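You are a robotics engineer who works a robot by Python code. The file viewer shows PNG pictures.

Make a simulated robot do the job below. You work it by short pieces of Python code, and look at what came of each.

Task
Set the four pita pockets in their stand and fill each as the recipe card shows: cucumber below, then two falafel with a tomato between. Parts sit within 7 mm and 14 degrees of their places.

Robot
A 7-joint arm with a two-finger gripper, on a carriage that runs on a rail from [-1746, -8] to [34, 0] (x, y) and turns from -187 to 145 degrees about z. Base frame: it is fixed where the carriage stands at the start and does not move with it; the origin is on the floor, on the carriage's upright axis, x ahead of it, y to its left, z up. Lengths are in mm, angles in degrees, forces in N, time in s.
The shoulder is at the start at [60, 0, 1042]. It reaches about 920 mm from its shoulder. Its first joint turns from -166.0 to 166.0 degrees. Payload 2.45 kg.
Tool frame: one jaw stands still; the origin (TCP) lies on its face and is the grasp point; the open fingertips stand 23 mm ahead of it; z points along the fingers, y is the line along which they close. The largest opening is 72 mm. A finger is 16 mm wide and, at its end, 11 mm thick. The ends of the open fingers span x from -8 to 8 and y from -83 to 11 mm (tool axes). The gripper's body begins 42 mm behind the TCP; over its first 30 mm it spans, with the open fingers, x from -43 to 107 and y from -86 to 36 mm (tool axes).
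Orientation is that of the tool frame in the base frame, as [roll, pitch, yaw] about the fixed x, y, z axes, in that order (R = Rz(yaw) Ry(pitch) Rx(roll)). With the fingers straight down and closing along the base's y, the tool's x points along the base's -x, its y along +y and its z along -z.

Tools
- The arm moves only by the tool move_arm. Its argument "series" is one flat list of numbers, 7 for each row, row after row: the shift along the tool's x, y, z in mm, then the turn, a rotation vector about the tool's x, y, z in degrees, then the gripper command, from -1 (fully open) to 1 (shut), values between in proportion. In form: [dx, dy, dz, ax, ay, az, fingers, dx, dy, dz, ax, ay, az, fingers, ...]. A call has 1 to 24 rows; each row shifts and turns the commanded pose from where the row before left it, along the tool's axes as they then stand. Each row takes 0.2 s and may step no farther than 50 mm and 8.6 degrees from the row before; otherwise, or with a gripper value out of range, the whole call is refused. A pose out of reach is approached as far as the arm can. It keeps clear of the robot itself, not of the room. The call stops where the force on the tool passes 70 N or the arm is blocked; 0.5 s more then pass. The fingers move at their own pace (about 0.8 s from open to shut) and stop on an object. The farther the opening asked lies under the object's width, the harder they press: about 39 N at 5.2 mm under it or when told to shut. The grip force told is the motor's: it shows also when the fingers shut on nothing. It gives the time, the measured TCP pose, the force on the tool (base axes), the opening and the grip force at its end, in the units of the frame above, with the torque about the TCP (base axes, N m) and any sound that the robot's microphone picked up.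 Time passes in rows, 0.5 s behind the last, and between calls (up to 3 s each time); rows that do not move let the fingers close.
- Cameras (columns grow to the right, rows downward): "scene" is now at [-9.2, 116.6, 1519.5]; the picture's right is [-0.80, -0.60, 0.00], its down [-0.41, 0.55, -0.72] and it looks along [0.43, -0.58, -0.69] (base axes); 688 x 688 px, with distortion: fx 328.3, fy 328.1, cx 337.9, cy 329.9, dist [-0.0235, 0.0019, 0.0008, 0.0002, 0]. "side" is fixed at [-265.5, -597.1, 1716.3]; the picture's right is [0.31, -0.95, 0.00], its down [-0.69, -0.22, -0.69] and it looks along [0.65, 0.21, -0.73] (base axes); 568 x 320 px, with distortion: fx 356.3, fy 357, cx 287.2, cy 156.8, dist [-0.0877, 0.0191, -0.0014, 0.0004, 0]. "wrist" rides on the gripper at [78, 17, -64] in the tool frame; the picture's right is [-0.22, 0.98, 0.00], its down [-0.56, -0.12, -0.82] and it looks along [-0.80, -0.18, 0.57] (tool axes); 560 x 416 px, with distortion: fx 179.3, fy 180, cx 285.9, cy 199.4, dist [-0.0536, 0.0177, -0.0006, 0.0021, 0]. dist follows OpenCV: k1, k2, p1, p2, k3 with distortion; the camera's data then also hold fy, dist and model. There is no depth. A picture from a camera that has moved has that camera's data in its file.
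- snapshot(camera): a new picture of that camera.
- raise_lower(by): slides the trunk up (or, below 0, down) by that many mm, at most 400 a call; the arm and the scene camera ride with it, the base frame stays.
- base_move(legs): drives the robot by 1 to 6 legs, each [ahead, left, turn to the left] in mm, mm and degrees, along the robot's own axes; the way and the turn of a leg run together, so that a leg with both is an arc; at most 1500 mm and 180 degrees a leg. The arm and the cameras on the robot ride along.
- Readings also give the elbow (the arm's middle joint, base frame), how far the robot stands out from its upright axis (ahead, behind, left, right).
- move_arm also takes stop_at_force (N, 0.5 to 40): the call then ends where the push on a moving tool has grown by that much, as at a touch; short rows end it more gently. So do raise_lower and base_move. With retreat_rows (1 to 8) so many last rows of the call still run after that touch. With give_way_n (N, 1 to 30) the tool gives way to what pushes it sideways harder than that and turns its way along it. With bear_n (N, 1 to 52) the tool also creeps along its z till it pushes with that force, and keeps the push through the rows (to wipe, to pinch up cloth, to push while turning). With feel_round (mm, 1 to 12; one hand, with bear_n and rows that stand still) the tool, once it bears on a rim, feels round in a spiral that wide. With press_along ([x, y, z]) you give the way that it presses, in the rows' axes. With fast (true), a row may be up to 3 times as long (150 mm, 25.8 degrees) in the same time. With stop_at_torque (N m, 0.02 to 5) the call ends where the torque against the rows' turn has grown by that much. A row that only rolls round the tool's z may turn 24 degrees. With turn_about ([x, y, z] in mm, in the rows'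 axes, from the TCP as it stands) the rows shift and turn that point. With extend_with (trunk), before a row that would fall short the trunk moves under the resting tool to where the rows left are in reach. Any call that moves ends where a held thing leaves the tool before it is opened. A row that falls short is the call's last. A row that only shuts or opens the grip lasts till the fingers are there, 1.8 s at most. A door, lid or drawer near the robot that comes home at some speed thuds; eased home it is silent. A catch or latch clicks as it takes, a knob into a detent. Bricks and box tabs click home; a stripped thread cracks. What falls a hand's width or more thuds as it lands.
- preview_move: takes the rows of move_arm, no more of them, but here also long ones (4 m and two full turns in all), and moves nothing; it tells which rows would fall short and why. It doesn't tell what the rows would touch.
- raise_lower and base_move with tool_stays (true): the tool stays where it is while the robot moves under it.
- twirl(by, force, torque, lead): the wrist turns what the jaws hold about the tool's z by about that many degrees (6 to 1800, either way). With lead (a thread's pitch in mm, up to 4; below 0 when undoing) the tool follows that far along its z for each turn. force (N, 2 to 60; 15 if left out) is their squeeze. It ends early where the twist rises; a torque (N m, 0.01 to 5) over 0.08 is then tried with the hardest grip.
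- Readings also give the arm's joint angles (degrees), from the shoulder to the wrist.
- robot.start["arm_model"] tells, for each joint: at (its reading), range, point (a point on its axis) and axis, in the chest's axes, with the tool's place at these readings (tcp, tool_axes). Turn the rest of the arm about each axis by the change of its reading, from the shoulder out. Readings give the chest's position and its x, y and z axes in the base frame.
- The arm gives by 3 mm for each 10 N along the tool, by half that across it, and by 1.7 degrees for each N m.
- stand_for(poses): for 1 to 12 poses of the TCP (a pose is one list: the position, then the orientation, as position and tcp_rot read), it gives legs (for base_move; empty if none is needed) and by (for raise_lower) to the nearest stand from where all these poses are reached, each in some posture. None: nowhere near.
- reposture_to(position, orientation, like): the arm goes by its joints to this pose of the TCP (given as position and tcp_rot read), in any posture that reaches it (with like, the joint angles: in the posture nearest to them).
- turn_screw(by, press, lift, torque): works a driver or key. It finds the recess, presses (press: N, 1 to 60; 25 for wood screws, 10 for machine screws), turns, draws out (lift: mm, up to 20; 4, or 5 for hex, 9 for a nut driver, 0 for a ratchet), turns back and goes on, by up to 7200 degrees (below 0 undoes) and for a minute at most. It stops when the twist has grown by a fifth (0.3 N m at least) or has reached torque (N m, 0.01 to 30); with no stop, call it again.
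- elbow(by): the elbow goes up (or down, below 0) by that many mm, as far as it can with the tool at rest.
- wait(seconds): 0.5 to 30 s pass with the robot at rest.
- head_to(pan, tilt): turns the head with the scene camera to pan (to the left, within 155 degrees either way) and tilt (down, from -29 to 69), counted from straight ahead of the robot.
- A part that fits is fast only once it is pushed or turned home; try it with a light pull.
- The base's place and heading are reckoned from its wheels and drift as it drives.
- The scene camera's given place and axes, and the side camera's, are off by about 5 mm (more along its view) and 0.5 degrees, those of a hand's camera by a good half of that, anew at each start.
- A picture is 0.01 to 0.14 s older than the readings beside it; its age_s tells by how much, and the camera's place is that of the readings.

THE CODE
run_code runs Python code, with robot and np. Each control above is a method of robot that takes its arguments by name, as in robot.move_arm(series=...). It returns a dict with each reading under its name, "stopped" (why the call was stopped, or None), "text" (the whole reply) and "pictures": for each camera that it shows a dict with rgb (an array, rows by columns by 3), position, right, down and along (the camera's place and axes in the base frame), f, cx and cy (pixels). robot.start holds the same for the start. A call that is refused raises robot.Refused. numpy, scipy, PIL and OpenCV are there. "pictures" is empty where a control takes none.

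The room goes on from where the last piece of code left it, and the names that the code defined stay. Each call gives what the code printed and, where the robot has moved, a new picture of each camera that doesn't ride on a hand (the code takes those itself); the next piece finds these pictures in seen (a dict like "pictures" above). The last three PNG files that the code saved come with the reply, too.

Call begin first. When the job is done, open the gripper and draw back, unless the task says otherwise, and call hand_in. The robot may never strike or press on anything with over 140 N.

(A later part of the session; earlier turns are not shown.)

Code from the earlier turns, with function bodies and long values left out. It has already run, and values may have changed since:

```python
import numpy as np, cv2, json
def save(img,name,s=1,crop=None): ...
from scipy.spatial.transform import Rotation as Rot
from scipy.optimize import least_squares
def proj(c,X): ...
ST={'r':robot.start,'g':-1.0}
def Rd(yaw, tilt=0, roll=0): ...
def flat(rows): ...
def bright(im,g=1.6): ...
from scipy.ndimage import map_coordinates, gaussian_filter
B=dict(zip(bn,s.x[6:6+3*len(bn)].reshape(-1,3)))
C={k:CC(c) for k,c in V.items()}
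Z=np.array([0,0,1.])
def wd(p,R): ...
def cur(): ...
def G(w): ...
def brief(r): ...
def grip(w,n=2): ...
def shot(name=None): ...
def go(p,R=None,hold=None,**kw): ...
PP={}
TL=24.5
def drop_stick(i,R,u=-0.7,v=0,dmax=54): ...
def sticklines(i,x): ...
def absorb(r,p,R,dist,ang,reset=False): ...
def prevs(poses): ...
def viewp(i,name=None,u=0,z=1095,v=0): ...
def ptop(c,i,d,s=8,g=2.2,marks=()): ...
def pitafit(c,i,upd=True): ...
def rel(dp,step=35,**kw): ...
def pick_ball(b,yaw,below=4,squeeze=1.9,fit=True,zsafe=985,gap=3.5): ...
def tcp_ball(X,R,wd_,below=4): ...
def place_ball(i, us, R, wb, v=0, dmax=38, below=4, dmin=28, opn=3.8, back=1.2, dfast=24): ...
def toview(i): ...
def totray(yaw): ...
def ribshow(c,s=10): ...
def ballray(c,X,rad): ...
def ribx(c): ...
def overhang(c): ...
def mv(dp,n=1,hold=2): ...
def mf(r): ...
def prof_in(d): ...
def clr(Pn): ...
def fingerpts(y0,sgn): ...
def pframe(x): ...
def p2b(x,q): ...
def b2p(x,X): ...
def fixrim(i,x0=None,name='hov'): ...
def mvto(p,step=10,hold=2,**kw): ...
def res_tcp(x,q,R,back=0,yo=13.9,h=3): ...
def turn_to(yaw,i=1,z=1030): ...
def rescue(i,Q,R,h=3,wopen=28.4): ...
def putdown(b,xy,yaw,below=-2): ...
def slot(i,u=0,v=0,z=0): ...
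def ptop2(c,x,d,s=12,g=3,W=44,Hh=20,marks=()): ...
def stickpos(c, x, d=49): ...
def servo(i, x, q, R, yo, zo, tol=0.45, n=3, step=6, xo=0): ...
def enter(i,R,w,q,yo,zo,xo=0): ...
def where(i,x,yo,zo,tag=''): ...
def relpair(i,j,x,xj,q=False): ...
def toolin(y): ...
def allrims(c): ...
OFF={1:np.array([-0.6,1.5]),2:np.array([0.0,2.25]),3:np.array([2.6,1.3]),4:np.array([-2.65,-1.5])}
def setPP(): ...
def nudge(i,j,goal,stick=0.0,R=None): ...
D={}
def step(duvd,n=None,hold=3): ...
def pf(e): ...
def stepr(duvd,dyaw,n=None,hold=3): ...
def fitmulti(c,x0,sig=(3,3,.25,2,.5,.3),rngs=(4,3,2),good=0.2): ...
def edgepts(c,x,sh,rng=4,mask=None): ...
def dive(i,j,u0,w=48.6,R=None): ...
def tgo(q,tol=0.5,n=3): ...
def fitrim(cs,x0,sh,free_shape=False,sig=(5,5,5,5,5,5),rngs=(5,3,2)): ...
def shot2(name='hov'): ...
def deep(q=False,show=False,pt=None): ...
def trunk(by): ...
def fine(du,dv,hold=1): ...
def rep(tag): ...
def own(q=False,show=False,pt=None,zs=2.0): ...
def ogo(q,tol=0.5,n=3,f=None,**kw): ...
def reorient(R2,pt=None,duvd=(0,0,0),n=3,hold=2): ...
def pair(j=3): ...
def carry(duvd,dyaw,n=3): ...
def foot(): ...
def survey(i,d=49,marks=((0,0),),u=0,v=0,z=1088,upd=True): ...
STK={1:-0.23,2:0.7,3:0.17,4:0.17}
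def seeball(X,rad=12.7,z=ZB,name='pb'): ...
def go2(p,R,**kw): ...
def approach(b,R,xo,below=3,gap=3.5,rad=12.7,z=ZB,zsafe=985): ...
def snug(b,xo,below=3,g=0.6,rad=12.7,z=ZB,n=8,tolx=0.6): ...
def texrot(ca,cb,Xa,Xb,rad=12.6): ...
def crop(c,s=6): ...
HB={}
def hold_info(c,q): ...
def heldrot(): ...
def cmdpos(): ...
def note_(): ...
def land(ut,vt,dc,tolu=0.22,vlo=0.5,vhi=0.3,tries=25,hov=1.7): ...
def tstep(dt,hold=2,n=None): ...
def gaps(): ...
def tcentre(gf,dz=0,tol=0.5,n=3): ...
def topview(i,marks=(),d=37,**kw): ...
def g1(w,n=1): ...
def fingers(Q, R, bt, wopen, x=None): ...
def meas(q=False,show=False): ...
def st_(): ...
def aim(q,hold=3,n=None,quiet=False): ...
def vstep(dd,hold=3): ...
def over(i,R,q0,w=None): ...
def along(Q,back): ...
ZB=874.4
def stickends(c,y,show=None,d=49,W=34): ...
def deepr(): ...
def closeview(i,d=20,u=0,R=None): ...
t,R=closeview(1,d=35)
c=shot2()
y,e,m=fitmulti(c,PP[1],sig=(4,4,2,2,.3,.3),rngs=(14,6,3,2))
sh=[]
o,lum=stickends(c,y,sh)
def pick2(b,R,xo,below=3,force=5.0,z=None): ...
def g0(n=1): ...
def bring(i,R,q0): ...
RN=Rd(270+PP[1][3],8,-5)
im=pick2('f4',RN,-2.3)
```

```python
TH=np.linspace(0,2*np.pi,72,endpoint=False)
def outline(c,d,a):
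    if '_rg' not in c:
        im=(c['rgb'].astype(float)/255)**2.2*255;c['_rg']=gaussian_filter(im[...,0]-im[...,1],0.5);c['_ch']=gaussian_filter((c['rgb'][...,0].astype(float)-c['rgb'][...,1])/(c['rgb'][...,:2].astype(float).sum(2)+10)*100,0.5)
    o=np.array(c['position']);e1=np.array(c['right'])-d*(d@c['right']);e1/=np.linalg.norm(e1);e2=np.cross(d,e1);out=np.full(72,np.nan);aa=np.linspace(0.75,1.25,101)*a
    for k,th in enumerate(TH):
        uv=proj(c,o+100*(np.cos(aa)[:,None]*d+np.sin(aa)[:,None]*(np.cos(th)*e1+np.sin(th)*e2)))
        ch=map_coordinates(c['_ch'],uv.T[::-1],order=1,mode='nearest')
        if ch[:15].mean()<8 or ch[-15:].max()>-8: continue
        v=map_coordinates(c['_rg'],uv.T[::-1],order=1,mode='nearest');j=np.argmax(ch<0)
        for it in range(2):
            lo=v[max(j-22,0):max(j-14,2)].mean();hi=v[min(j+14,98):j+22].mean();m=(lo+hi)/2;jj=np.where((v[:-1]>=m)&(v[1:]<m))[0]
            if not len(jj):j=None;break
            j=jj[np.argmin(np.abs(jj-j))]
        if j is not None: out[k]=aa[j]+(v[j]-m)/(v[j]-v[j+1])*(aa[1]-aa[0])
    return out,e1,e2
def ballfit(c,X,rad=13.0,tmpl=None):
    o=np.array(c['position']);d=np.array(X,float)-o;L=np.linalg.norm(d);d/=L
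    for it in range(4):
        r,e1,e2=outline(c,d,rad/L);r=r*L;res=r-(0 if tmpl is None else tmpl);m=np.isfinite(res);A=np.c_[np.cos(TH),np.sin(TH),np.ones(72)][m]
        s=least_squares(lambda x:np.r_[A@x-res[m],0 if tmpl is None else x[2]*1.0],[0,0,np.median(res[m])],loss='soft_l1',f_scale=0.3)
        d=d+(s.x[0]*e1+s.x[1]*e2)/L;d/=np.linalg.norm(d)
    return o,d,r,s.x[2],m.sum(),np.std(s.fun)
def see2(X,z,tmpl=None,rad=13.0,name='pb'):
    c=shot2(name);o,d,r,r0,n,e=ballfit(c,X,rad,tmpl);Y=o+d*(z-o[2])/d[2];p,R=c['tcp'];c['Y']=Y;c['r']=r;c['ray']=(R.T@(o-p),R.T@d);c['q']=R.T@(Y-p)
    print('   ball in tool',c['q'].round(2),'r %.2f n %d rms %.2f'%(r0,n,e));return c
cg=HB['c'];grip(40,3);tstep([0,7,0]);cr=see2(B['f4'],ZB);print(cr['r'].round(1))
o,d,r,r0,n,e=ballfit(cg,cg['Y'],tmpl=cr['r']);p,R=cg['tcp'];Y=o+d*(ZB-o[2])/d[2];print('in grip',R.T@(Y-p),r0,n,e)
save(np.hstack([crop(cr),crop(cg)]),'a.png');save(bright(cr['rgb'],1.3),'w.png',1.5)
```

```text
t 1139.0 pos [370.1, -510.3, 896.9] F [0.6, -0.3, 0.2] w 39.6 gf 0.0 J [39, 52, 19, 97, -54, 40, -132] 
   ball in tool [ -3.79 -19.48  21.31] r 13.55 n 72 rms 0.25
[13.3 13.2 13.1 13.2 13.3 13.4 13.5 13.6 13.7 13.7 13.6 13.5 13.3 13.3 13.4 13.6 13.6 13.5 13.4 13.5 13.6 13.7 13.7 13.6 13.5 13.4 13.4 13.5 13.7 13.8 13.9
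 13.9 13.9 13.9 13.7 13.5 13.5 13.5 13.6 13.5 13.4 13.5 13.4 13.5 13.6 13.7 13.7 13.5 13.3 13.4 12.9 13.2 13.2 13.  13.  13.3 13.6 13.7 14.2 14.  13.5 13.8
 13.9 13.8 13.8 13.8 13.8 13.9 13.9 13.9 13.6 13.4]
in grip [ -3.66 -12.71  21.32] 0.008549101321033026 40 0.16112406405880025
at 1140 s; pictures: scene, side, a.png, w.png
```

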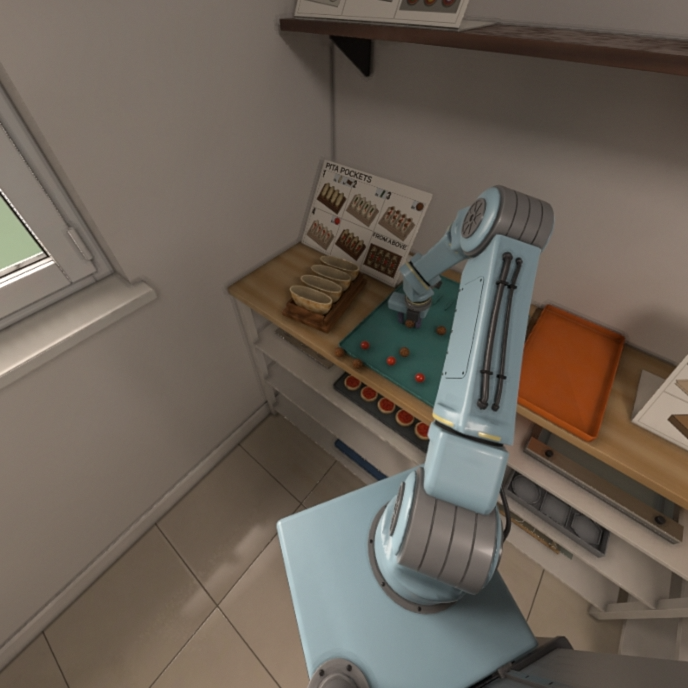

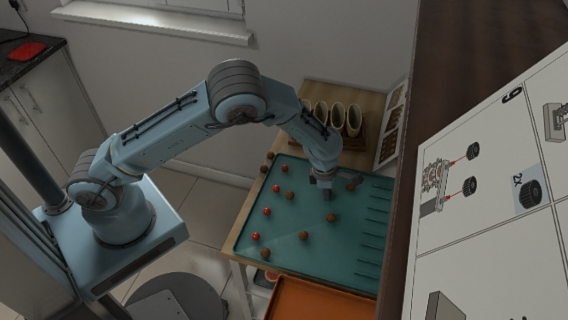

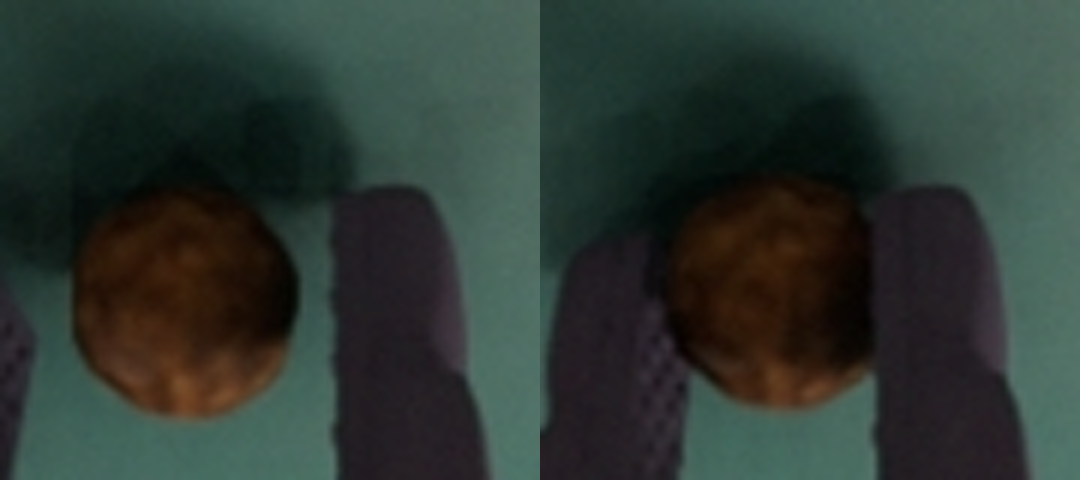

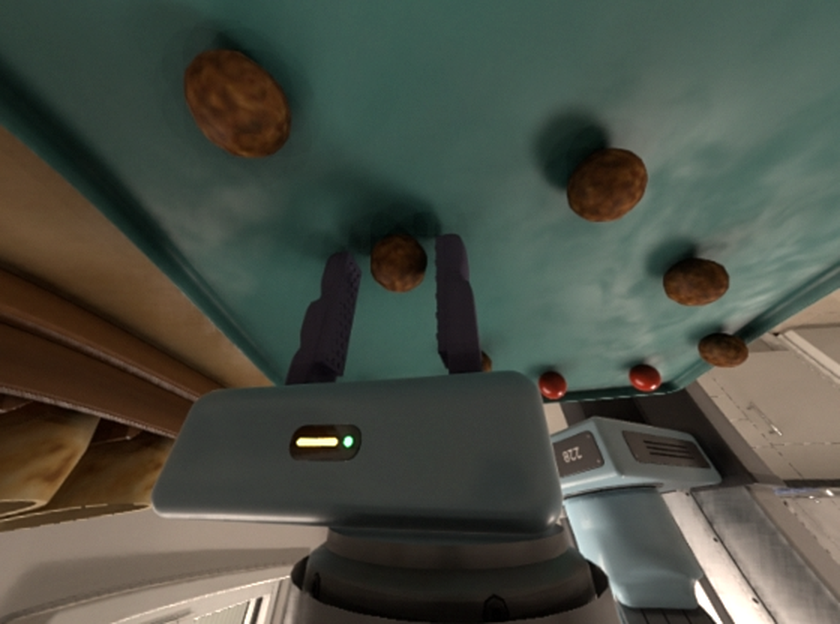

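```python
tstep([0,0,-50]);ST['P']=1.5
def tri(cs,X,rad):
    A=np.zeros((3,3));b=np.zeros(3);rs=[]
    for c in cs:
        o,d,r,r0,n,e=ballfit(c,X,rad);Pm=np.eye(3)-np.outer(d,d);A+=Pm;b+=Pm@o;rs.append((o,r0/np.linalg.norm(np.array(X)-o),n,e))
    Y=np.linalg.solve(A,b);return Y.round(2),[(round(np.sin(a)*np.linalg.norm(Y-o),2),n,round(e,2)) for o,a,n,e in rs]
cs=[]
for yaw,tl in ((280,0),(190,0),(100,0),(10,0)):
    R=Rd(yaw,tl);X=np.array([342,-386,874.]);t=X-R@[22,-25,TL+22]
    go([t[0],t[1],max(t[2],935)],R,w=72,q=True);go2(t,R);cs.append(shot('tv%d'%yaw))
print('tomato t2',tri(cs,[348,-363,873.7],11.2));print('falafel f5',tri(cs,[336.5,-409.5,874.6],13.3))
save(np.vstack([np.hstack([c['rgb'] for c in cs[:2]]),np.hstack([c['rgb'] for c in cs[2:]])]),'w.png',1.2)
```

```text
err [ 1.98  0.22 -1.15] [-0.23 -0.13 -0.17]
tomato t2 (array([ 348.08, -363.85,  875.16]), [(np.float64(11.75), np.int64(68), np.float64(0.09)), (np.float64(11.6), np.int64(72), np.float64(0.05)), (np.float64(11.44), np.int64(72), np.float64(0.08)), (np.float64(11.69), np.int64(16), np.float64(0.07))])
falafel f5 (array([ 336.78, -409.55,  876.66]), [(np.float64(13.25), np.int64(71), np.float64(0.2)), (np.float64(13.08), np.int64(72), np.float64(0.21)), (np.float64(13.12), np.int64(72), np.float64(0.15)), (np.float64(13.36), np.int64(72), np.float64(0.2))])
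at 1156 s; pictures: scene, side, w.png
```

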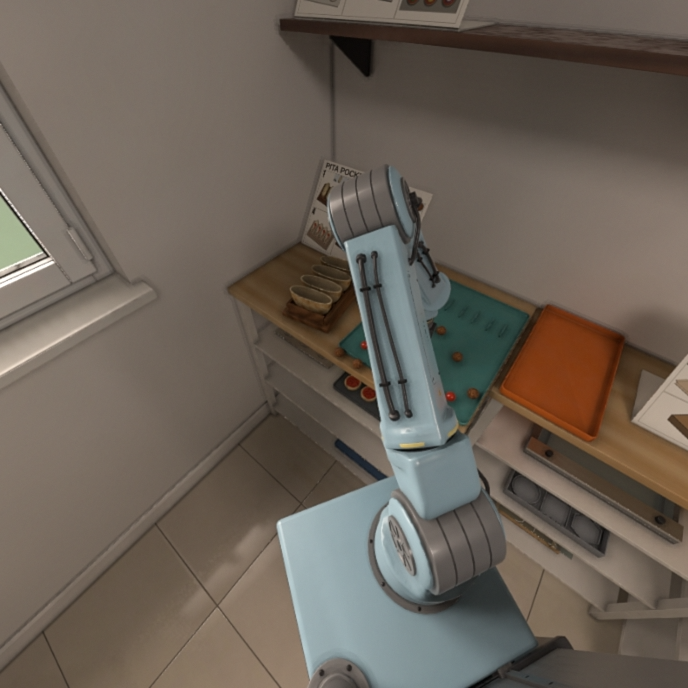

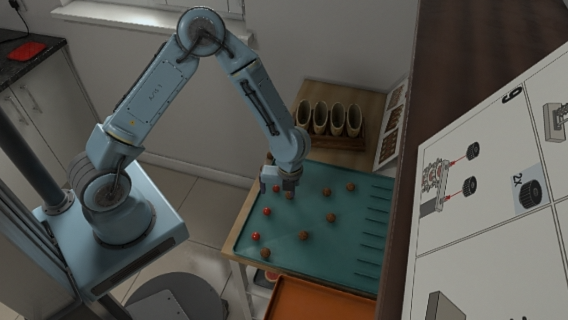

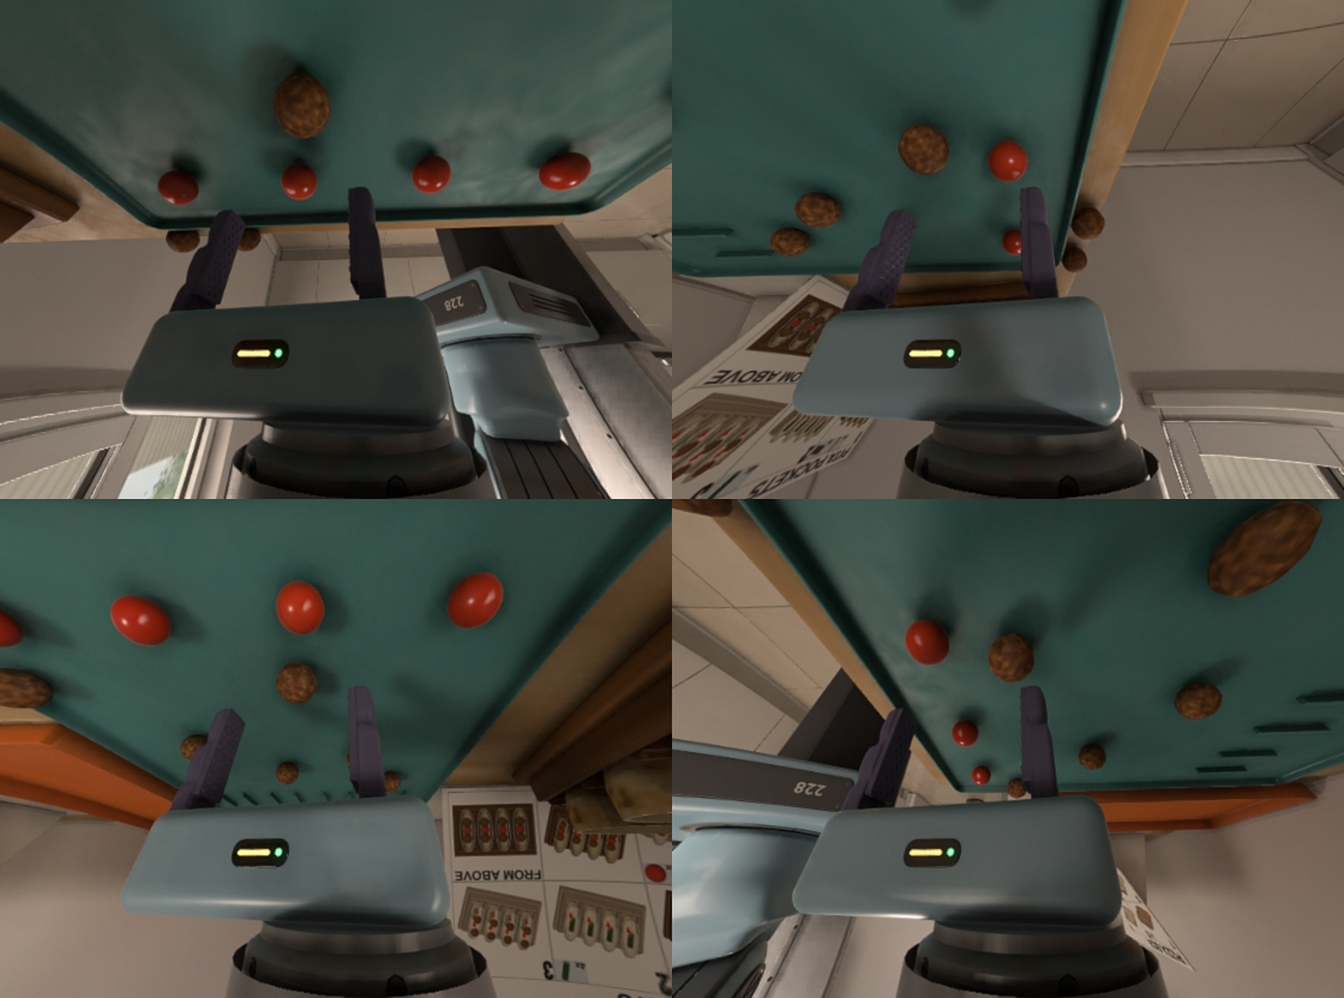

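```python
def gfm(n=3): return np.mean([ST['r']['grasp_force']]+[g0()['grasp_force'] for k in range(n-1)])
X=np.array([348.1,-363.8,875.0]);res=[]
for yaw in (20,35,50,70):
    R=Rd(yaw);bt=np.array([0,-14.5,TL-4.5]);t=X-R@bt
    if yaw==20: go2(t+40*Z,R,w=31);go2(t+15*Z,R)
    go2(t,R,w=31,step=5)
    for k in range(5):
        c=see2(X,875.0,rad=11.5);X=c['Y'];e=c['q']-[0,-11.9,TL-4.5]
        if -0.6<e[1]<0.3 and abs(e[0])<1.5:break
        go2(cur()[0]+R@(e*[1,0.8,1]),R,step=1.5)
    ST['g']=G(20.3);g0(4);gf=gfm();w=ST['r']['width'];c1=see2(X,875.0,rad=11.5)
    ST['g']=G(31);g0(4);c2=see2(c1['Y'],875.0,rad=11.5);g0(5);c3=see2(c2['Y'],875.0,rad=11.5);X=c3['Y']
    print(yaw,'w',w,'free',round(20.3+gf/7.5,2))
    tstep([0,2.5,0])
B['t2']=X
```

```text
ball in tool [ -0.48 -15.72  20.05] r 11.57 n 53 rms 0.12
   ball in tool [ -1.62 -13.96  19.56] r 11.59 n 52 rms 0.13
   ball in tool [  1.15 -11.82  20.02] r 11.71 n 48 rms 0.09
   ball in tool [  0.22 -11.05  20.02] r 11.66 n 30 rms 0.09
   ball in tool [  0.68 -10.93  20.02] r 11.66 n 46 rms 0.09
   ball in tool [  0.66 -10.95  20.02] r 11.60 n 46 rms 0.09
20 w 21.1 free 20.55
   ball in tool [  0.39 -12.67  20.02] r 11.60 n 50 rms 0.06
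   ball in tool [ -0.8  -12.64  20.15] r 11.48 n 48 rms 0.05
   ball in tool [  0.91 -12.14  19.97] r 11.57 n 48 rms 0.06
   ball in tool [  0.74 -10.94  19.97] r 11.59 n 31 rms 0.06
   ball in tool [  1.07 -11.38  19.97] r 11.56 n 48 rms 0.07
   ball in tool [  1.05 -11.4   19.97] r 11.53 n 46 rms 0.05
35 w 21.7 free 21.94
   ball in tool [  0.03 -14.38  20.02] r 11.54 n 51 rms 0.06
   ball in tool [  0.34 -12.77  19.91] r 11.57 n 52 rms 0.05
   ball in tool [ -0.83 -11.78  19.91] r 11.56 n 48 rms 0.04
   ball in tool [ -1.42 -11.13  19.91] r 11.63 n 30 rms 0.07
   ball in tool [ -0.97 -11.55  19.91] r 11.65 n 46 rms 0.05
   ball in tool [ -1.   -11.55  19.91] r 11.61 n 47 rms 0.04
50 w 21.7 free 21.67
   ball in tool [  0.8  -14.21  19.87] r 11.55 n 53 rms 0.07
   ball in tool [ -0.47 -12.25  20.23] r 11.52 n 51 rms 0.09
   ball in tool [ -1.01 -10.8   20.23] r 11.67 n 31 rms 0.08
   ball in tool [ -0.33 -10.87  20.23] r 11.63 n 49 rms 0.06
   ball in tool [ -0.37 -10.9   20.23] r 11.57 n 47 rms 0.06
70 w 20.7 free 20.88
at 1187 s; pictures: scene, side
```

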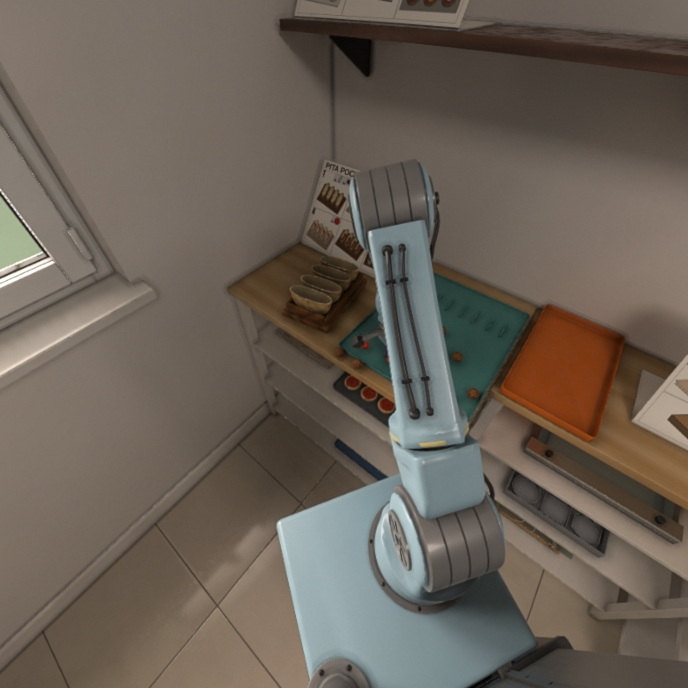

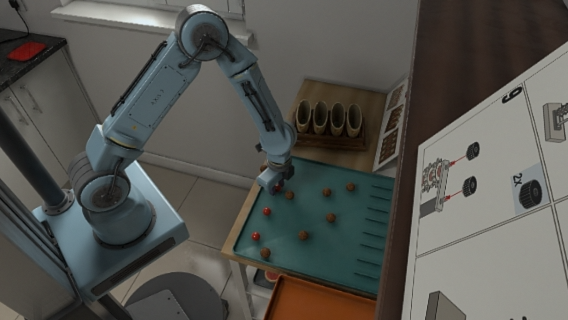

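```python
ZB=876.3;ZT=875.0
def quiet_see(X,z,rad,tmpl=None):
    c=shot2('pb');o,d,r,r0,n,e=ballfit(c,X,rad,tmpl);Y=o+d*(z-o[2])/d[2];p,R=c['tcp'];c['Y']=Y;c['r']=r;c['q']=R.T@(Y-p);c['n']=n;return c
def snug2(X,R,z,rad,h,xo=0,below=4.5,tolx=1.5,lo=0.15,hi=0.8,n=8,tolz=0.9):
    bt=np.array([xo,-(h+0.5),TL-below])
    for k in range(n):
        c=quiet_see(X,z,rad);X=c['Y'];e=c['q']-bt;g=-c['q'][1]-h
        if lo<g<hi and abs(e[0])<tolx and abs(e[2])<tolz or k==n-1:break
        if g>2.2:e[1]+=0.6
        elif abs(e[1])<0.8:e[1]*=0.8
        go2(cur()[0]+R@e,R,step=1.5)
    return c
def probe(b,yaw,asked,h,z,rad,first=False):
    X=np.array([B[b][0],B[b][1],z]);R=Rd(yaw);bt=np.array([0,-(h+2.5),TL-4.5]);t=X-R@bt;wo=2*h+7
    if first:
        p,_=cur();go2([p[0],p[1],max(p[2],950)],cur()[1]);go2(t+55*Z,R,w=wo);c=quiet_see(X,z,rad);X=c['Y'];t=X-R@bt;go2(t+17*Z,R)
    go2(t,R,w=wo,step=5);c0=snug2(X,R,z,rad,h)
    ST['g']=G(asked);g0(4);gf=gfm(4);c1=quiet_see(c0['Y'],z,rad)
    ST['g']=G(wo);g0(3);c2=quiet_see(c1['Y'],z,rad);B[b]=c2['Y'];wf=asked+gf/7.5
    print(yaw,'width %.2f gf %.1f'%(wf,gf),'before',c0['q'].round(1),'held',c1['q'].round(1),'after',c2['q'].round(1),texrot(c0,c2,c0['Y'],c2['Y'],13) if b[0]=='f' else '')
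    tstep([0,2.0,0]);return wf
tstep([0,0,-50]);go([380,-450,980],Rd(160),q=True)
W4={}
for k,yaw in enumerate((190,201,212,224,235,246,258,269,280)):
    W4[yaw]=probe('f4',yaw,22.9,12.7,ZB,13.2,first=k==0)
```

```text
190 width 23.55 gf 4.9 before [ -1.  -13.2  19.9] held [ -1.3 -12.2  19.9] after [ -0.8 -12.5  19.9] (array([-1.3, -0.3,  0. ]), 0.97)
201 width 24.70 gf 13.5 before [ -0.1 -12.9  20.3] held [  0.3 -12.2  20.3] after [  0.6 -12.8  20.3] (array([ 0.1,  0.2, -0.6]), 0.94)
212 width 25.29 gf 18.0 before [ -0.9 -13.5  19.7] held [ -1.2 -12.8  19.7] after [ -0.9 -13.6  19.7] (array([ 0.2, -0.1,  0.1]), 0.99)
224 width 24.70 gf 13.5 before [  0.4 -13.2  20.1] held [ -0.3 -12.2  20.1] after [ -0.  -13.1  20.1] (array([-0.1,  0. , -0.4]), 0.98)
Traceback (most recent call last):
  File "code159", line 17, in probe
    go2(t,R,w=wo,step=5);c0=snug2(X,R,z,rad,h)
                            ~~~~~^^^^^^^^^^^^^
  File "code159", line 7, in snug2
    c=quiet_see(X,z,rad);X=c['Y'];e=c['q']-bt;g=-c['q'][1]-h
  File "code159", line 3, in quiet_see
    c=shot2('pb');o,d,r,r0,n,e=ballfit(c,X,rad,tmpl);Y=o+d*(z-o[2])/d[2];p,R=c['tcp'];c['Y']=Y;c['r']=r;c['q']=R.T@(Y-p);c['n']=n;return c
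                               ~~~~~~~^^^^^^^^^^^^^^
  File "code156", line 21, in ballfit
    s=least_squares(lambda x:np.r_[A@x-res[m],0 if tmpl is None else x[2]*1.0],[0,0,np.median(res[m])],loss='soft_l1',f_scale=0.3)
ValueError: Initial guess is outside of provided bounds
at 1226 s; pictures: scene, side
```

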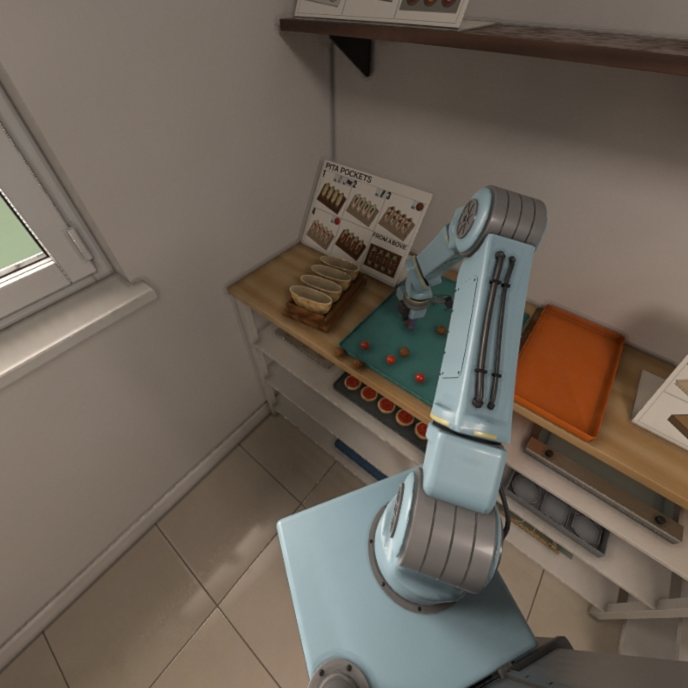

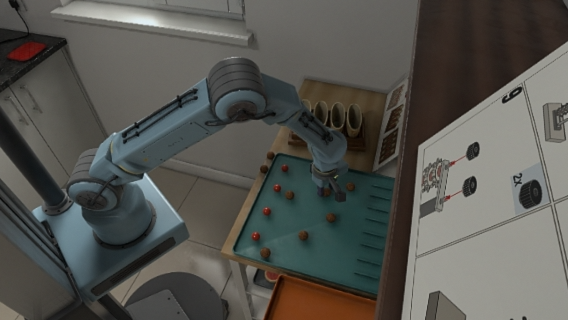

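```python
c=shot2();brief(ST['r']);save(bright(c['rgb'],1.4),'w.png',1.5);save(crop(C['pb']),'a.png');print(B['f4'],cur()[0])
```

```text
t 1226.0 pos [371.9, -497.0, 897.5] F [0.2, -0.6, 0.1] w 32.4 gf 0.1 J [38, 51, 16, 95, -33, 41, -105] 
[ 379.44 -511.27  876.3 ] [ 371.35 -496.99  896.57]
at 1226 s; pictures: w.png, a.png
```

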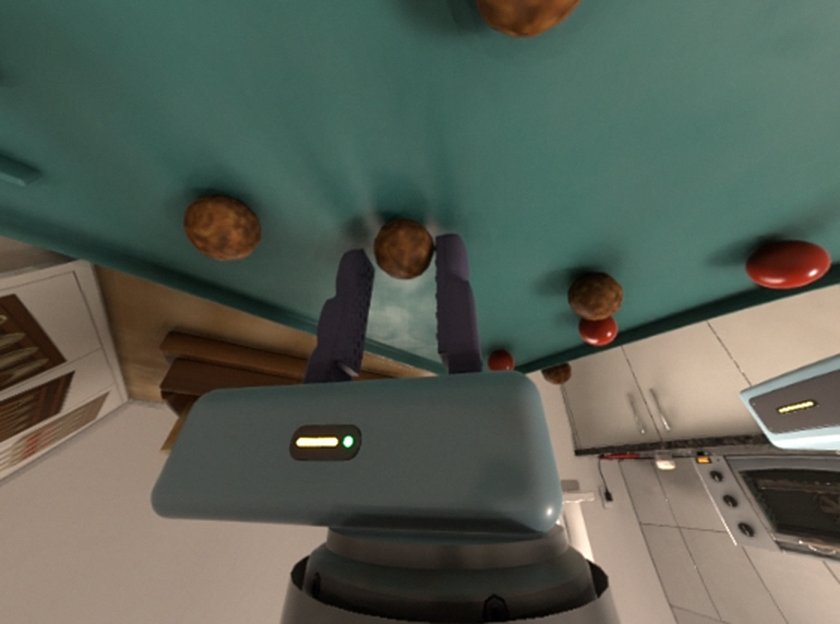

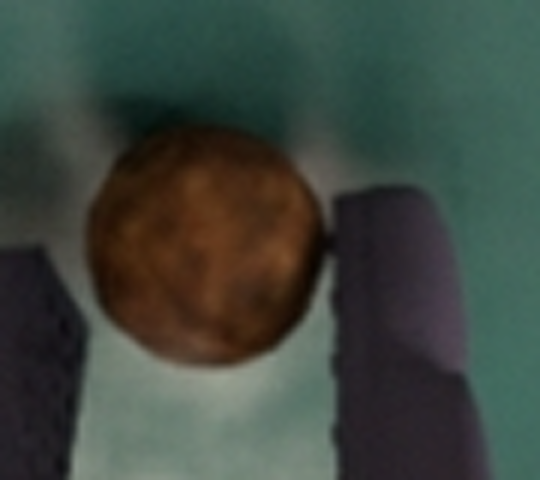

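```python
def outline(c,d,a):
    if '_rg' not in c:
        g=c['rgb'].astype(float);im=(g/255)**2.2*255;c['_rg']=gaussian_filter(im[...,0]-im[...,1],0.5);c['_ch']=gaussian_filter((g[...,0]-g[...,1])/(g[...,:2].sum(2)+10)*100,0.5)
        c['_bg']=gaussian_filter((g[...,2]-g[...,1])/(g[...,1:].sum(2)+10)*100,0.6)
    o=np.array(c['position']);e1=np.array(c['right'])-d*(d@c['right']);e1/=np.linalg.norm(e1);e2=np.cross(d,e1);out=np.full(72,np.nan);aa=np.linspace(0.75,1.25,101)*a
    for k,th in enumerate(TH):
        uv=proj(c,o+100*(np.cos(aa)[:,None]*d+np.sin(aa)[:,None]*(np.cos(th)*e1+np.sin(th)*e2))).T[::-1]
        ch=map_coordinates(c['_ch'],uv,order=1,mode='nearest');bg=map_coordinates(c['_bg'],uv,order=1,mode='nearest')
        ci,co=ch[:15].mean(),ch[-15:].max()
        if ci<10 or co>min(3,ci-14) or bg[-30:].max()>1.5: continue
        v=map_coordinates(c['_rg'],uv,order=1,mode='nearest');j=np.argmax(ch<(ci+co)/2)
        for it in range(2):
            lo=v[max(j-22,0):max(j-14,2)].mean();hi=v[min(j+14,98):j+22].mean();m=(lo+hi)/2;jj=np.where((v[:-1]>=m)&(v[1:]<m))[0]
            if not len(jj):j=None;break
            j=jj[np.argmin(np.abs(jj-j))]
        if j is not None: out[k]=aa[j]+(v[j]-m)/(v[j]-v[j+1])*(aa[1]-aa[0])
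    return out,e1,e2
def blob(c,X,z,rad,win=14):
    # rough centre from the reddish pixels near the expected place
    g=c['rgb'].astype(float);ch=gaussian_filter((g[...,0]-g[...,1])/(g[...,:2].sum(2)+10)*100,0.7);best=None;o=np.array(c['position'])
    a=np.linspace(0,2*np.pi,24,endpoint=False)
    for dx in np.arange(-win,win+.1,1.5):
        for dy in np.arange(-win,win+.1,1.5):
            Y=np.array([X[0]+dx,X[1]+dy,z]);d=Y-o;d/=np.linalg.norm(d);e1=np.cross(d,[0,0,1.]);e1/=np.linalg.norm(e1);e2=np.cross(d,e1);ring=np.cos(a)[:,None]*e1+np.sin(a)[:,None]*e2
            f=lambda k:np.clip(map_coordinates(ch,proj(c,Y+k*rad*ring).T[::-1],order=1,mode='nearest'),0,18).mean()
            s=f(0.85)+f(0.5)-f(1.18)
            if best is None or s>best[0]:best=(s,Y)
    return best[1]
def quiet_see(X,z,rad,tmpl=None,find=False):
    c=shot2('pb')
    if find:X=blob(c,X,z,rad)
    o,d,r,r0,n,e=ballfit(c,X,rad,tmpl);Y=o+d*(z-o[2])/d[2];p,R=c['tcp'];c['Y']=Y;c['r']=r;c['q']=R.T@(Y-p);c['n']=n;c['e']=e
    assert n>22 and e<0.5 and (tmpl is not None or abs(r0-rad)<0.7),(n,e,r0);return c
KIND={'f':dict(z=ZB,rad=13.2,h=13.0,flat=23.5,asked=22.7,wo=33.0),'t':dict(z=ZT,rad=11.55,h=11.5,flat=20.5,asked=19.9,wo=30.0)}
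def turn_round(b,R2,xo=0,below=4.5):
    K=KIND[b[0]];bt=np.array([xo,-K['wo']/2,TL-below]);p,R=cur();t=B[b]-R@bt
    if np.linalg.norm(t-p)>0.8:go2(t,R,step=2)
    ang=np.degrees(Rot.from_matrix(R2@R.T).magnitude());D['x']=PP[1].copy() if 'x' not in D else D['x']
    if ang>0.3:reorient(R2,pt=bt,n=int(np.ceil(ang/4)),hold=1)
    ST['P']=max(ST['P'],0.4);ST['Pr']=0.03
def come(b,R,xo=0,below=4.5):
    K=KIND[b[0]];X=np.array([B[b][0],B[b][1],K['z']]);bt=np.array([xo,-K['wo']/2,TL-below]);t=X-R@bt;p,R0=cur()
    go2([p[0],p[1],max(p[2],960)],R0);t1=t-60*R[:,2];go2([t1[0],t1[1],max(t1[2],min(p[2],1000))],R,w=K['wo']);go2(t1,R)
    c=quiet_see(X,K['z'],K['rad'],find=True);X=c['Y'];go2(X-R@bt-18*R[:,2],R);c=quiet_see(X,K['z'],K['rad']);X=c['Y'];go2(X-R@bt,R,step=5);B[b]=X
def probe(b,yaw):
    K=KIND[b[0]];R=Rd(yaw);turn_round(b,R);c0=snug2(B[b],R,K['z'],K['rad'],K['h'],lo=0.1,hi=1.0)
    ST['g']=G(K['asked']);g0(4);gf=gfm(4);ST['g']=G(K['wo']);g0(3);c2=quiet_see(c0['Y'],K['z'],K['rad']);B[b]=c2['Y'];wf=K['asked']+gf/7.5
    print('  yaw',round(yaw,1),'width %.2f'%wf,'before',c0['q'].round(1),'after',c2['q'].round(1));return wf
def phase(W,flat):
    ys=np.array(list(W));ws=np.array(list(W.values()));ph=np.arange(0,45,0.25)
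    cost=[np.sum((flat/np.cos(np.radians(22.5))*np.cos(np.radians(np.abs((ys-p+22.5)%45-22.5)-22.5))-ws)**2) for p in ph]
    return ph[np.argmin(cost)],np.sqrt(min(cost)/len(ys))
def findflat(b,near=280):
    K=KIND[b[0]];come(b,Rd(near-30));W={}
    for y in (near-30,near-15,near):W[y]=probe(b,y)
    ph,e=phase(W,K['flat']);yf=ph+45*np.floor((near+3-ph)/45);W[yf+0.01]=probe(b,yf);ph2,e2=phase(W,K['flat'])
    print(b,'flats at',ph,round(e,2),'->',ph2,round(e2,2));return ph2,e2,W
tstep([0,0,-45])
ph,e,W=findflat('f4',near=280)
```

```text
Traceback (most recent call last):
  File "code161", line 55, in findflat
    for y in (near-30,near-15,near):W[y]=probe(b,y)
                                         ~~~~~^^^^^
  File "code161", line 46, in probe
    K=KIND[b[0]];R=Rd(yaw);turn_round(b,R);c0=snug2(B[b],R,K['z'],K['rad'],K['h'],lo=0.1,hi=1.0)
                                              ~~~~~^^^^^^^^^^^^^^^^^^^^^^^^^^^^^^^^^^^^^^^^^^^^^
  File "code159", line 7, in snug2
    c=quiet_see(X,z,rad);X=c['Y'];e=c['q']-bt;g=-c['q'][1]-h
  File "code161", line 33, in quiet_see
    assert n>22 and e<0.5 and (tmpl is not None or abs(r0-rad)<0.7),(n,e,r0);return c
           ^^^^^^^^^^^^^^^^^^^^^^^^^^^^^^^^^^^^^^^^^^^^^^^^^^^^^^^^
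AssertionError: (np.int64(56), np.float64(0.5109237867762727), np.float64(13.349064502879987))
at 1233 s; pictures: scene, side
```

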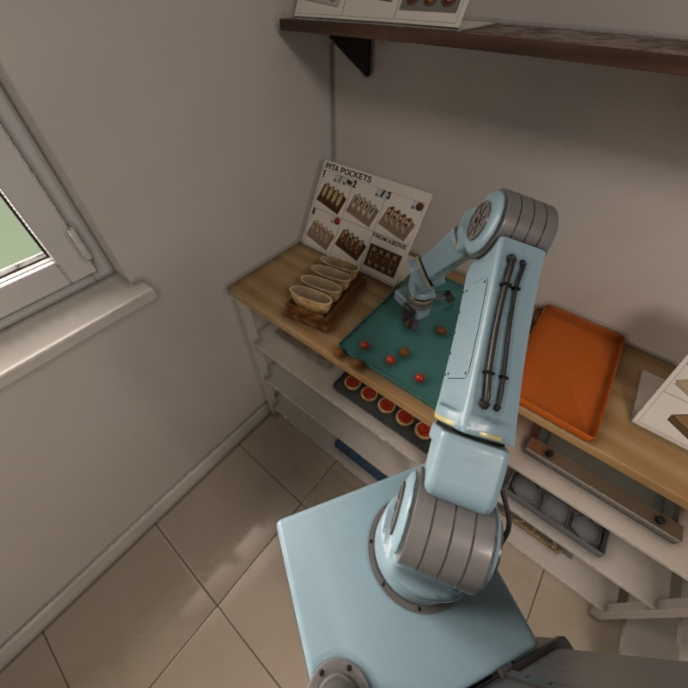

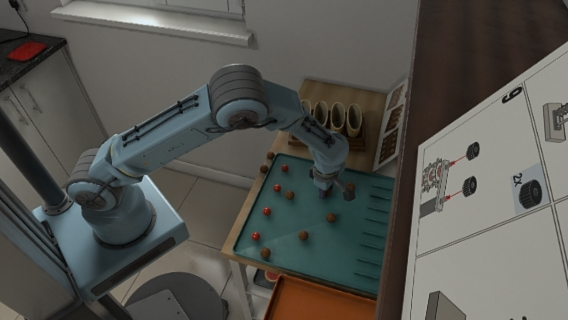

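```python
def ballfit(c,X,rad=13.0,tmpl=None):
    o=np.array(c['position']);d=np.array(X,float)-o;L=np.linalg.norm(d);d/=L
    for it in range(4):
        r,e1,e2=outline(c,d,rad/L);r=r*L;res=r-(0 if tmpl is None else tmpl);m=np.isfinite(res);A=np.c_[np.cos(TH),np.sin(TH),np.ones(72)][m]
        assert m.sum()>8,'no outline'
        r0=rad if tmpl is None else 0
        s=least_squares(lambda x:np.r_[A@x-res[m],(x[2]-r0)*1.0],[0,0,np.median(res[m])],loss='soft_l1' if it<2 else 'cauchy',f_scale=0.3)
        d=d+(s.x[0]*e1+s.x[1]*e2)/L;d/=np.linalg.norm(d)
    return o,d,r,s.x[2],m.sum(),1.48*np.median(np.abs(s.fun))
def findflat(b,near=280,first=True):
    K=KIND[b[0]];W={}
    if first:come(b,Rd(near-30))
    for y in (near-30,near-15,near):W[y]=probe(b,y)
    ph,e=phase(W,K['flat']);yf=ph+45*np.floor((near+3-ph)/45);W[yf+0.01]=probe(b,yf);ph2,e2=phase(W,K['flat'])
    print(b,'flats at',ph,round(e,2),'->',ph2,round(e2,2));return ph2,e2,W
ph,e,W=findflat('f4',near=280,first=False)
```

```text
yaw 250 width 24.91 before [ -0.8 -13.6  20.2] after [ -0.5 -13.4  20.2]
  yaw 265 width 24.64 before [ -0.6 -13.5  20.3] after [ -0.2 -13.4  20.3]
  yaw 280 width 23.99 before [ -0.2 -14.   20.3] after [  0.1 -12.7  20.4]
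  yaw 276.2 width 23.77 before [ -0.5 -13.9  19.9] after [ -0.8 -12.6  19.8]
f4 flats at 6.25 0.33 -> 7.25 0.3
at 1257 s; pictures: scene, side
```

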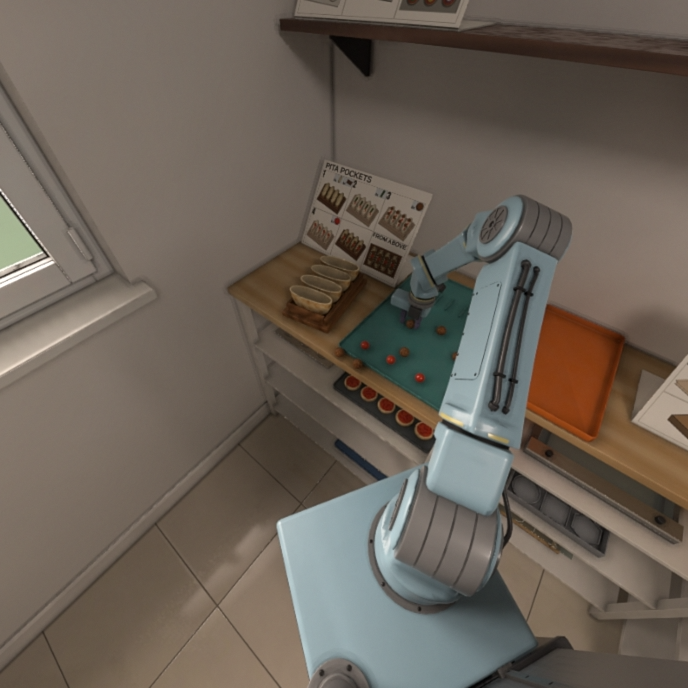

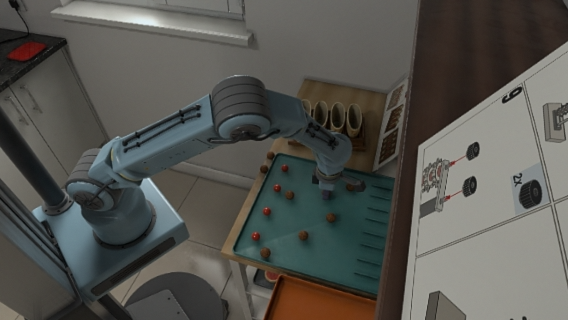

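```python
D['i']=1
for tilt,roll in ((0,10),(6,12),(8,14),(8,17),(6,15)):
  for xo in (-2.0,-3.0):
    R=Rd(270+PP[1][3],tilt,roll);bt=np.array([xo,-12.6,19.5]);f=fingers([21.4,2.4,35.2],R,bt,29.3)
    t=p2b(PP[4],[21.4,2.4,35.2])-Rd(270+PP[4][3],tilt,roll)@bt
    print(tilt,roll,xo,f['fix'][0],f['fix'][1],f['fix'][3],'|',f['mov'][0],f['mov'][1],'wd4',round(wd(t,Rd(270+PP[4][3],tilt,roll))))
```

```text
0 10 -2.0 7.5 [-1.   8.4 44.2] 44.2 | 0.9 [49.5  8.4 35.3] wd4 752
0 10 -3.0 7.3 [-1.  -8.6 44.2] 44.2 | 0.7 [49.5 -8.6 35.3] wd4 753
6 12 -2.0 7.4 [-0.6 -8.6 43.9] 45.6 | 1.0 [49.5  8.5 35. ] wd4 732
6 12 -3.0 6.5 [-0.6 -9.6 43.8] 45.5 | 1.5 [49.5 -8.4 33.2] wd4 732
8 14 -2.0 6.7 [-15.5  13.5  -0.8] 46.5 | 1.1 [49.5  8.6 34.2] wd4 722
8 14 -3.0 6.0 [ -0.3 -10.   44.1] 46.4 | 1.9 [49.5  7.6 34.1] wd4 723
8 17 -2.0 6.5 [ 0.3 -9.1 45.4] 47.6 | 1.4 [49.4  8.8 32.8] wd4 717
8 17 -3.0 5.6 [  0.3 -10.1  45.2] 47.5 | 2.3 [49.4  7.8 32.6] wd4 718
6 15 -2.0 7.0 [-0.1 -8.7 45. ] 46.7 | 1.3 [49.5  8.6 33.5] wd4 726
6 15 -3.0 6.1 [-0.1 -9.7 44.9] 46.6 | 2.1 [49.5 -8.3 31.7] wd4 727
at 1257 s; pictures: none, as the robot has not moved
```

```python
def pick3(b,R,xo,below=5,force=3.5):
    K=KIND[b[0]];turn_round(b,R,xo,below);c0=snug2(B[b],R,K['z'],K['rad'],K['h']+0.15,xo=xo,below=below,tolx=0.55,lo=0.0,hi=0.9,n=14,tolz=0.7)
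    ST['g']=G(K['asked']+0.6);g0(4);gf=gfm(5);wf=K['asked']+0.6+gf/7.5;assert gf>2
    ST['g']=G(K['wo']);g0(3);c1=quiet_see(c0['Y'],K['z'],K['rad'])
    ST['g']=G(wf-force/7.5);g0(4);gf=gfm(5);c2=quiet_see(c1['Y'],K['z'],K['rad'],tmpl=c1['r'])
    print('width %.2f gf %.1f'%(wf,gf),'before',c0['q'].round(2),'free',c1['q'].round(2),'held',c2['q'].round(2),texrot(c0,c2,c0['Y'],c2['Y'],13) if b[0]=='f' else '');assert gf>1.5
    q=c1['q'];HB.update(c=c2,bt=np.array([q[0],0.65*-(wf/2+0.63)+0.35*q[1],q[2]]),w=wf,hq=c2['q'],b=b);print('bt',HB['bt'])
    return np.hstack([crop(c1),crop(c2)])
def heldrot():
    c=shot2('hr');pa,Ra=HB['c']['tcp'];p,R=c['tcp']
    if HB['b'][0]=='f':print('turn in grip',texrot(HB['c'],c,pa+Ra@HB['hq'],p+R@HB['hq'],13),ST['r']['width'],ST['r']['grasp_force'])
    return c
im=pick3('f4',Rd(277.3-22.5,7.5,15),-2.8)
RF=Rd(270+PP[1][3],7.5,15)
c=bring(1,RF,(14,6));save(np.hstack([im,crop(c)]),'a.png')
for q in ((17,3.5,0),(19.5,2.5,16),(21,2.3,26),(21.2,2.3,30)): aim(q)
meas(show=True)
```

```text
width 25.60 gf 3.9 before [ -3.04 -13.79  19.91] free [ -4.2  -13.79  19.68] held [ -4.41 -13.25  19.52] (array([-8.4,  1.4, -1. ]), 0.91)
bt [ -4.2  -13.55  19.68]
turn in grip (array([ 0.6,  0. , -0.7]), 0.87) 25.8 4.1
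  aim [17.   3.5  0. ] ball [15.34  2.87  3.74] F [-0.22, 0.08, -0.27] pita [1.24 0.67] yaw 0.37 roll [-0.4 -0. ]
  aim [19.5  2.5 16. ] ball [18.76  2.02 17.21] F [0.04, 0.42, -0.45] pita [1.26 0.76] yaw 0.27 roll [-0.3 -0.1]
  aim [21.   2.3 26. ] ball [20.14  1.91 25.01] F [0.45, 0.23, 0.08] pita [1.15 0.72] yaw 0.29 roll [-0.3 -0.2]
  aim [21.2  2.3 30. ] ball [21.63  2.01 29.93] F [0.02, 0.09, 0.0] pita [1.2  0.71] yaw 0.31 roll [-0.2 -0.1]
  ball [21.59  2.02 29.93] F [0.02, 0.09, 0.0] pita [1.26 0.7 ] yaw 0.34 roll [-0.2 -0.1]
at 1283 s; pictures: scene, side, a.png, w.png
```

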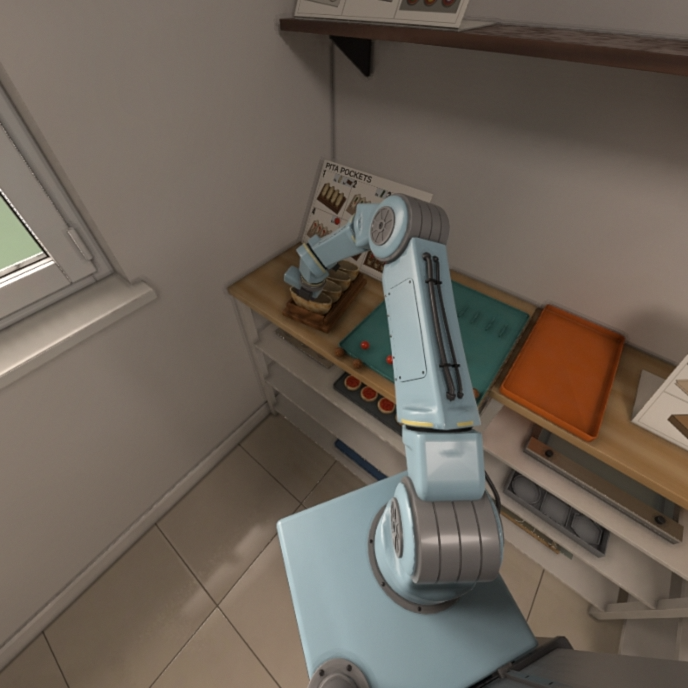

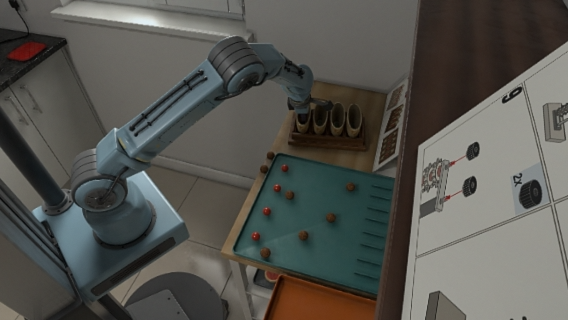

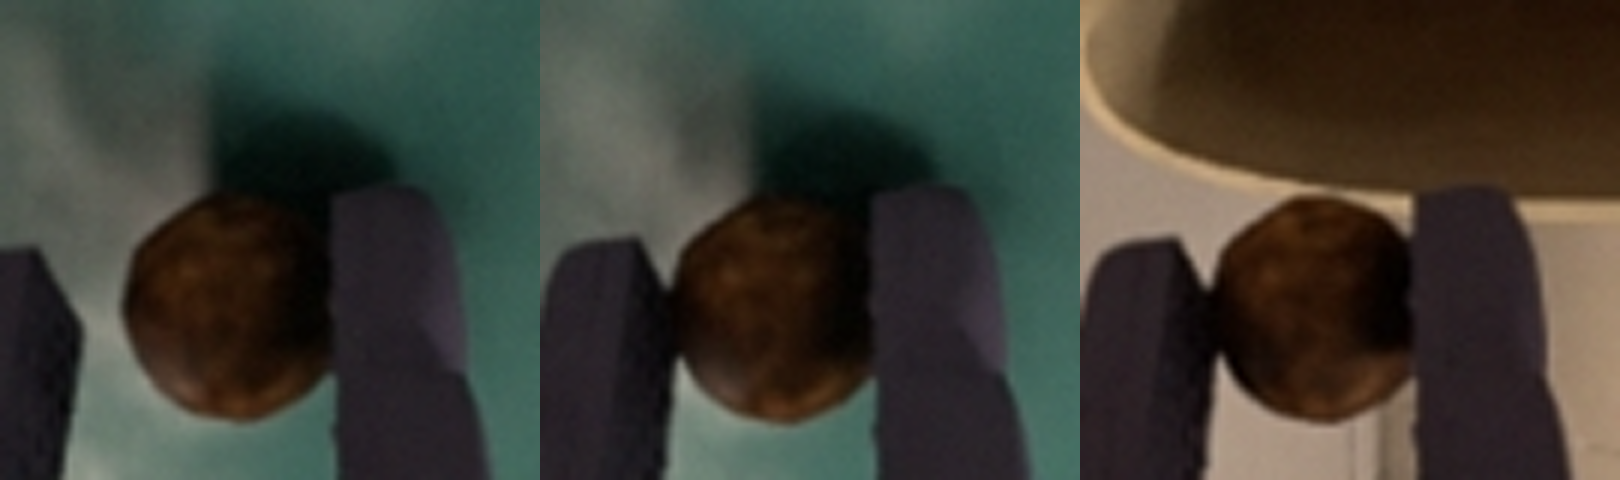

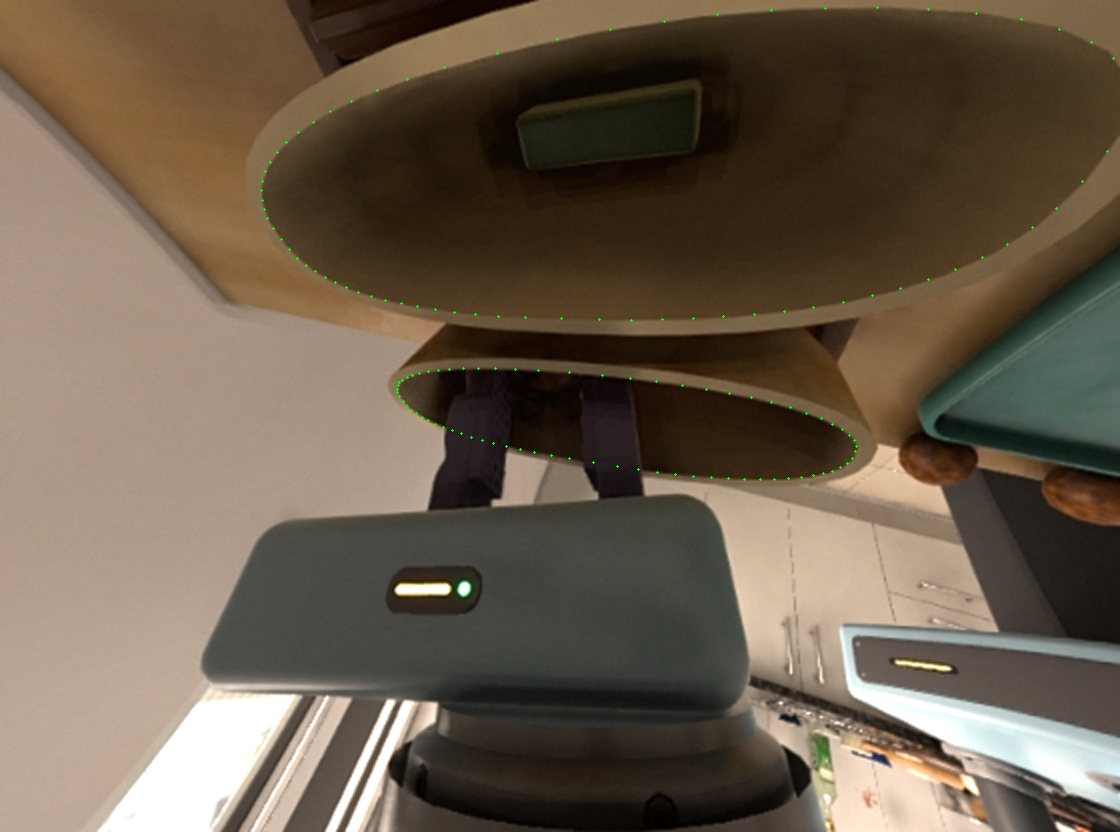

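```python
def out_(d=70):
    tstep([0,0,-d]);ST['P']=1.5;ST['Pr']=0.05
def setback(b,xy,R):
    K=KIND[b[0]];p,R0=cur();go2([p[0]-15,p[1]+10,max(p[2],1015)],R0);X=np.array([*xy,K['z']]);t=X-R@HB['bt']
    go2([t[0],t[1],1010],R);go2(t+25*Z,R);go2(t+4*Z,R,step=5)
    for k in range(12):
        mv([0,0,-0.7],1,hold=3)
        if mf(ST['r'])[2]>0.6:break
    ca=quiet_see(X,K['z'],K['rad'],find=True);ST['g']=G(K['wo']);g0(3);tstep([0,3,0]);cb=quiet_see(ca['Y'],K['z'],K['rad']);B[b]=cb['Y']
    print('set down',ca['q'].round(1),cb['Y'].round(1),texrot(ca,cb,ca['Y'],cb['Y'],13) if b[0]=='f' else '');return ca,cb
out_();ca,cb=setback('f4',(400,-470),RF);save(np.hstack([crop(ca),crop(cb)]),'a.png')
```

```text
set down [ -7.2 -14.   22. ] [ 399.2 -468.   876.3] (array([ 9.2, -1.4,  2.3]), 0.92)
at 1295 s; pictures: scene, side, a.png
```

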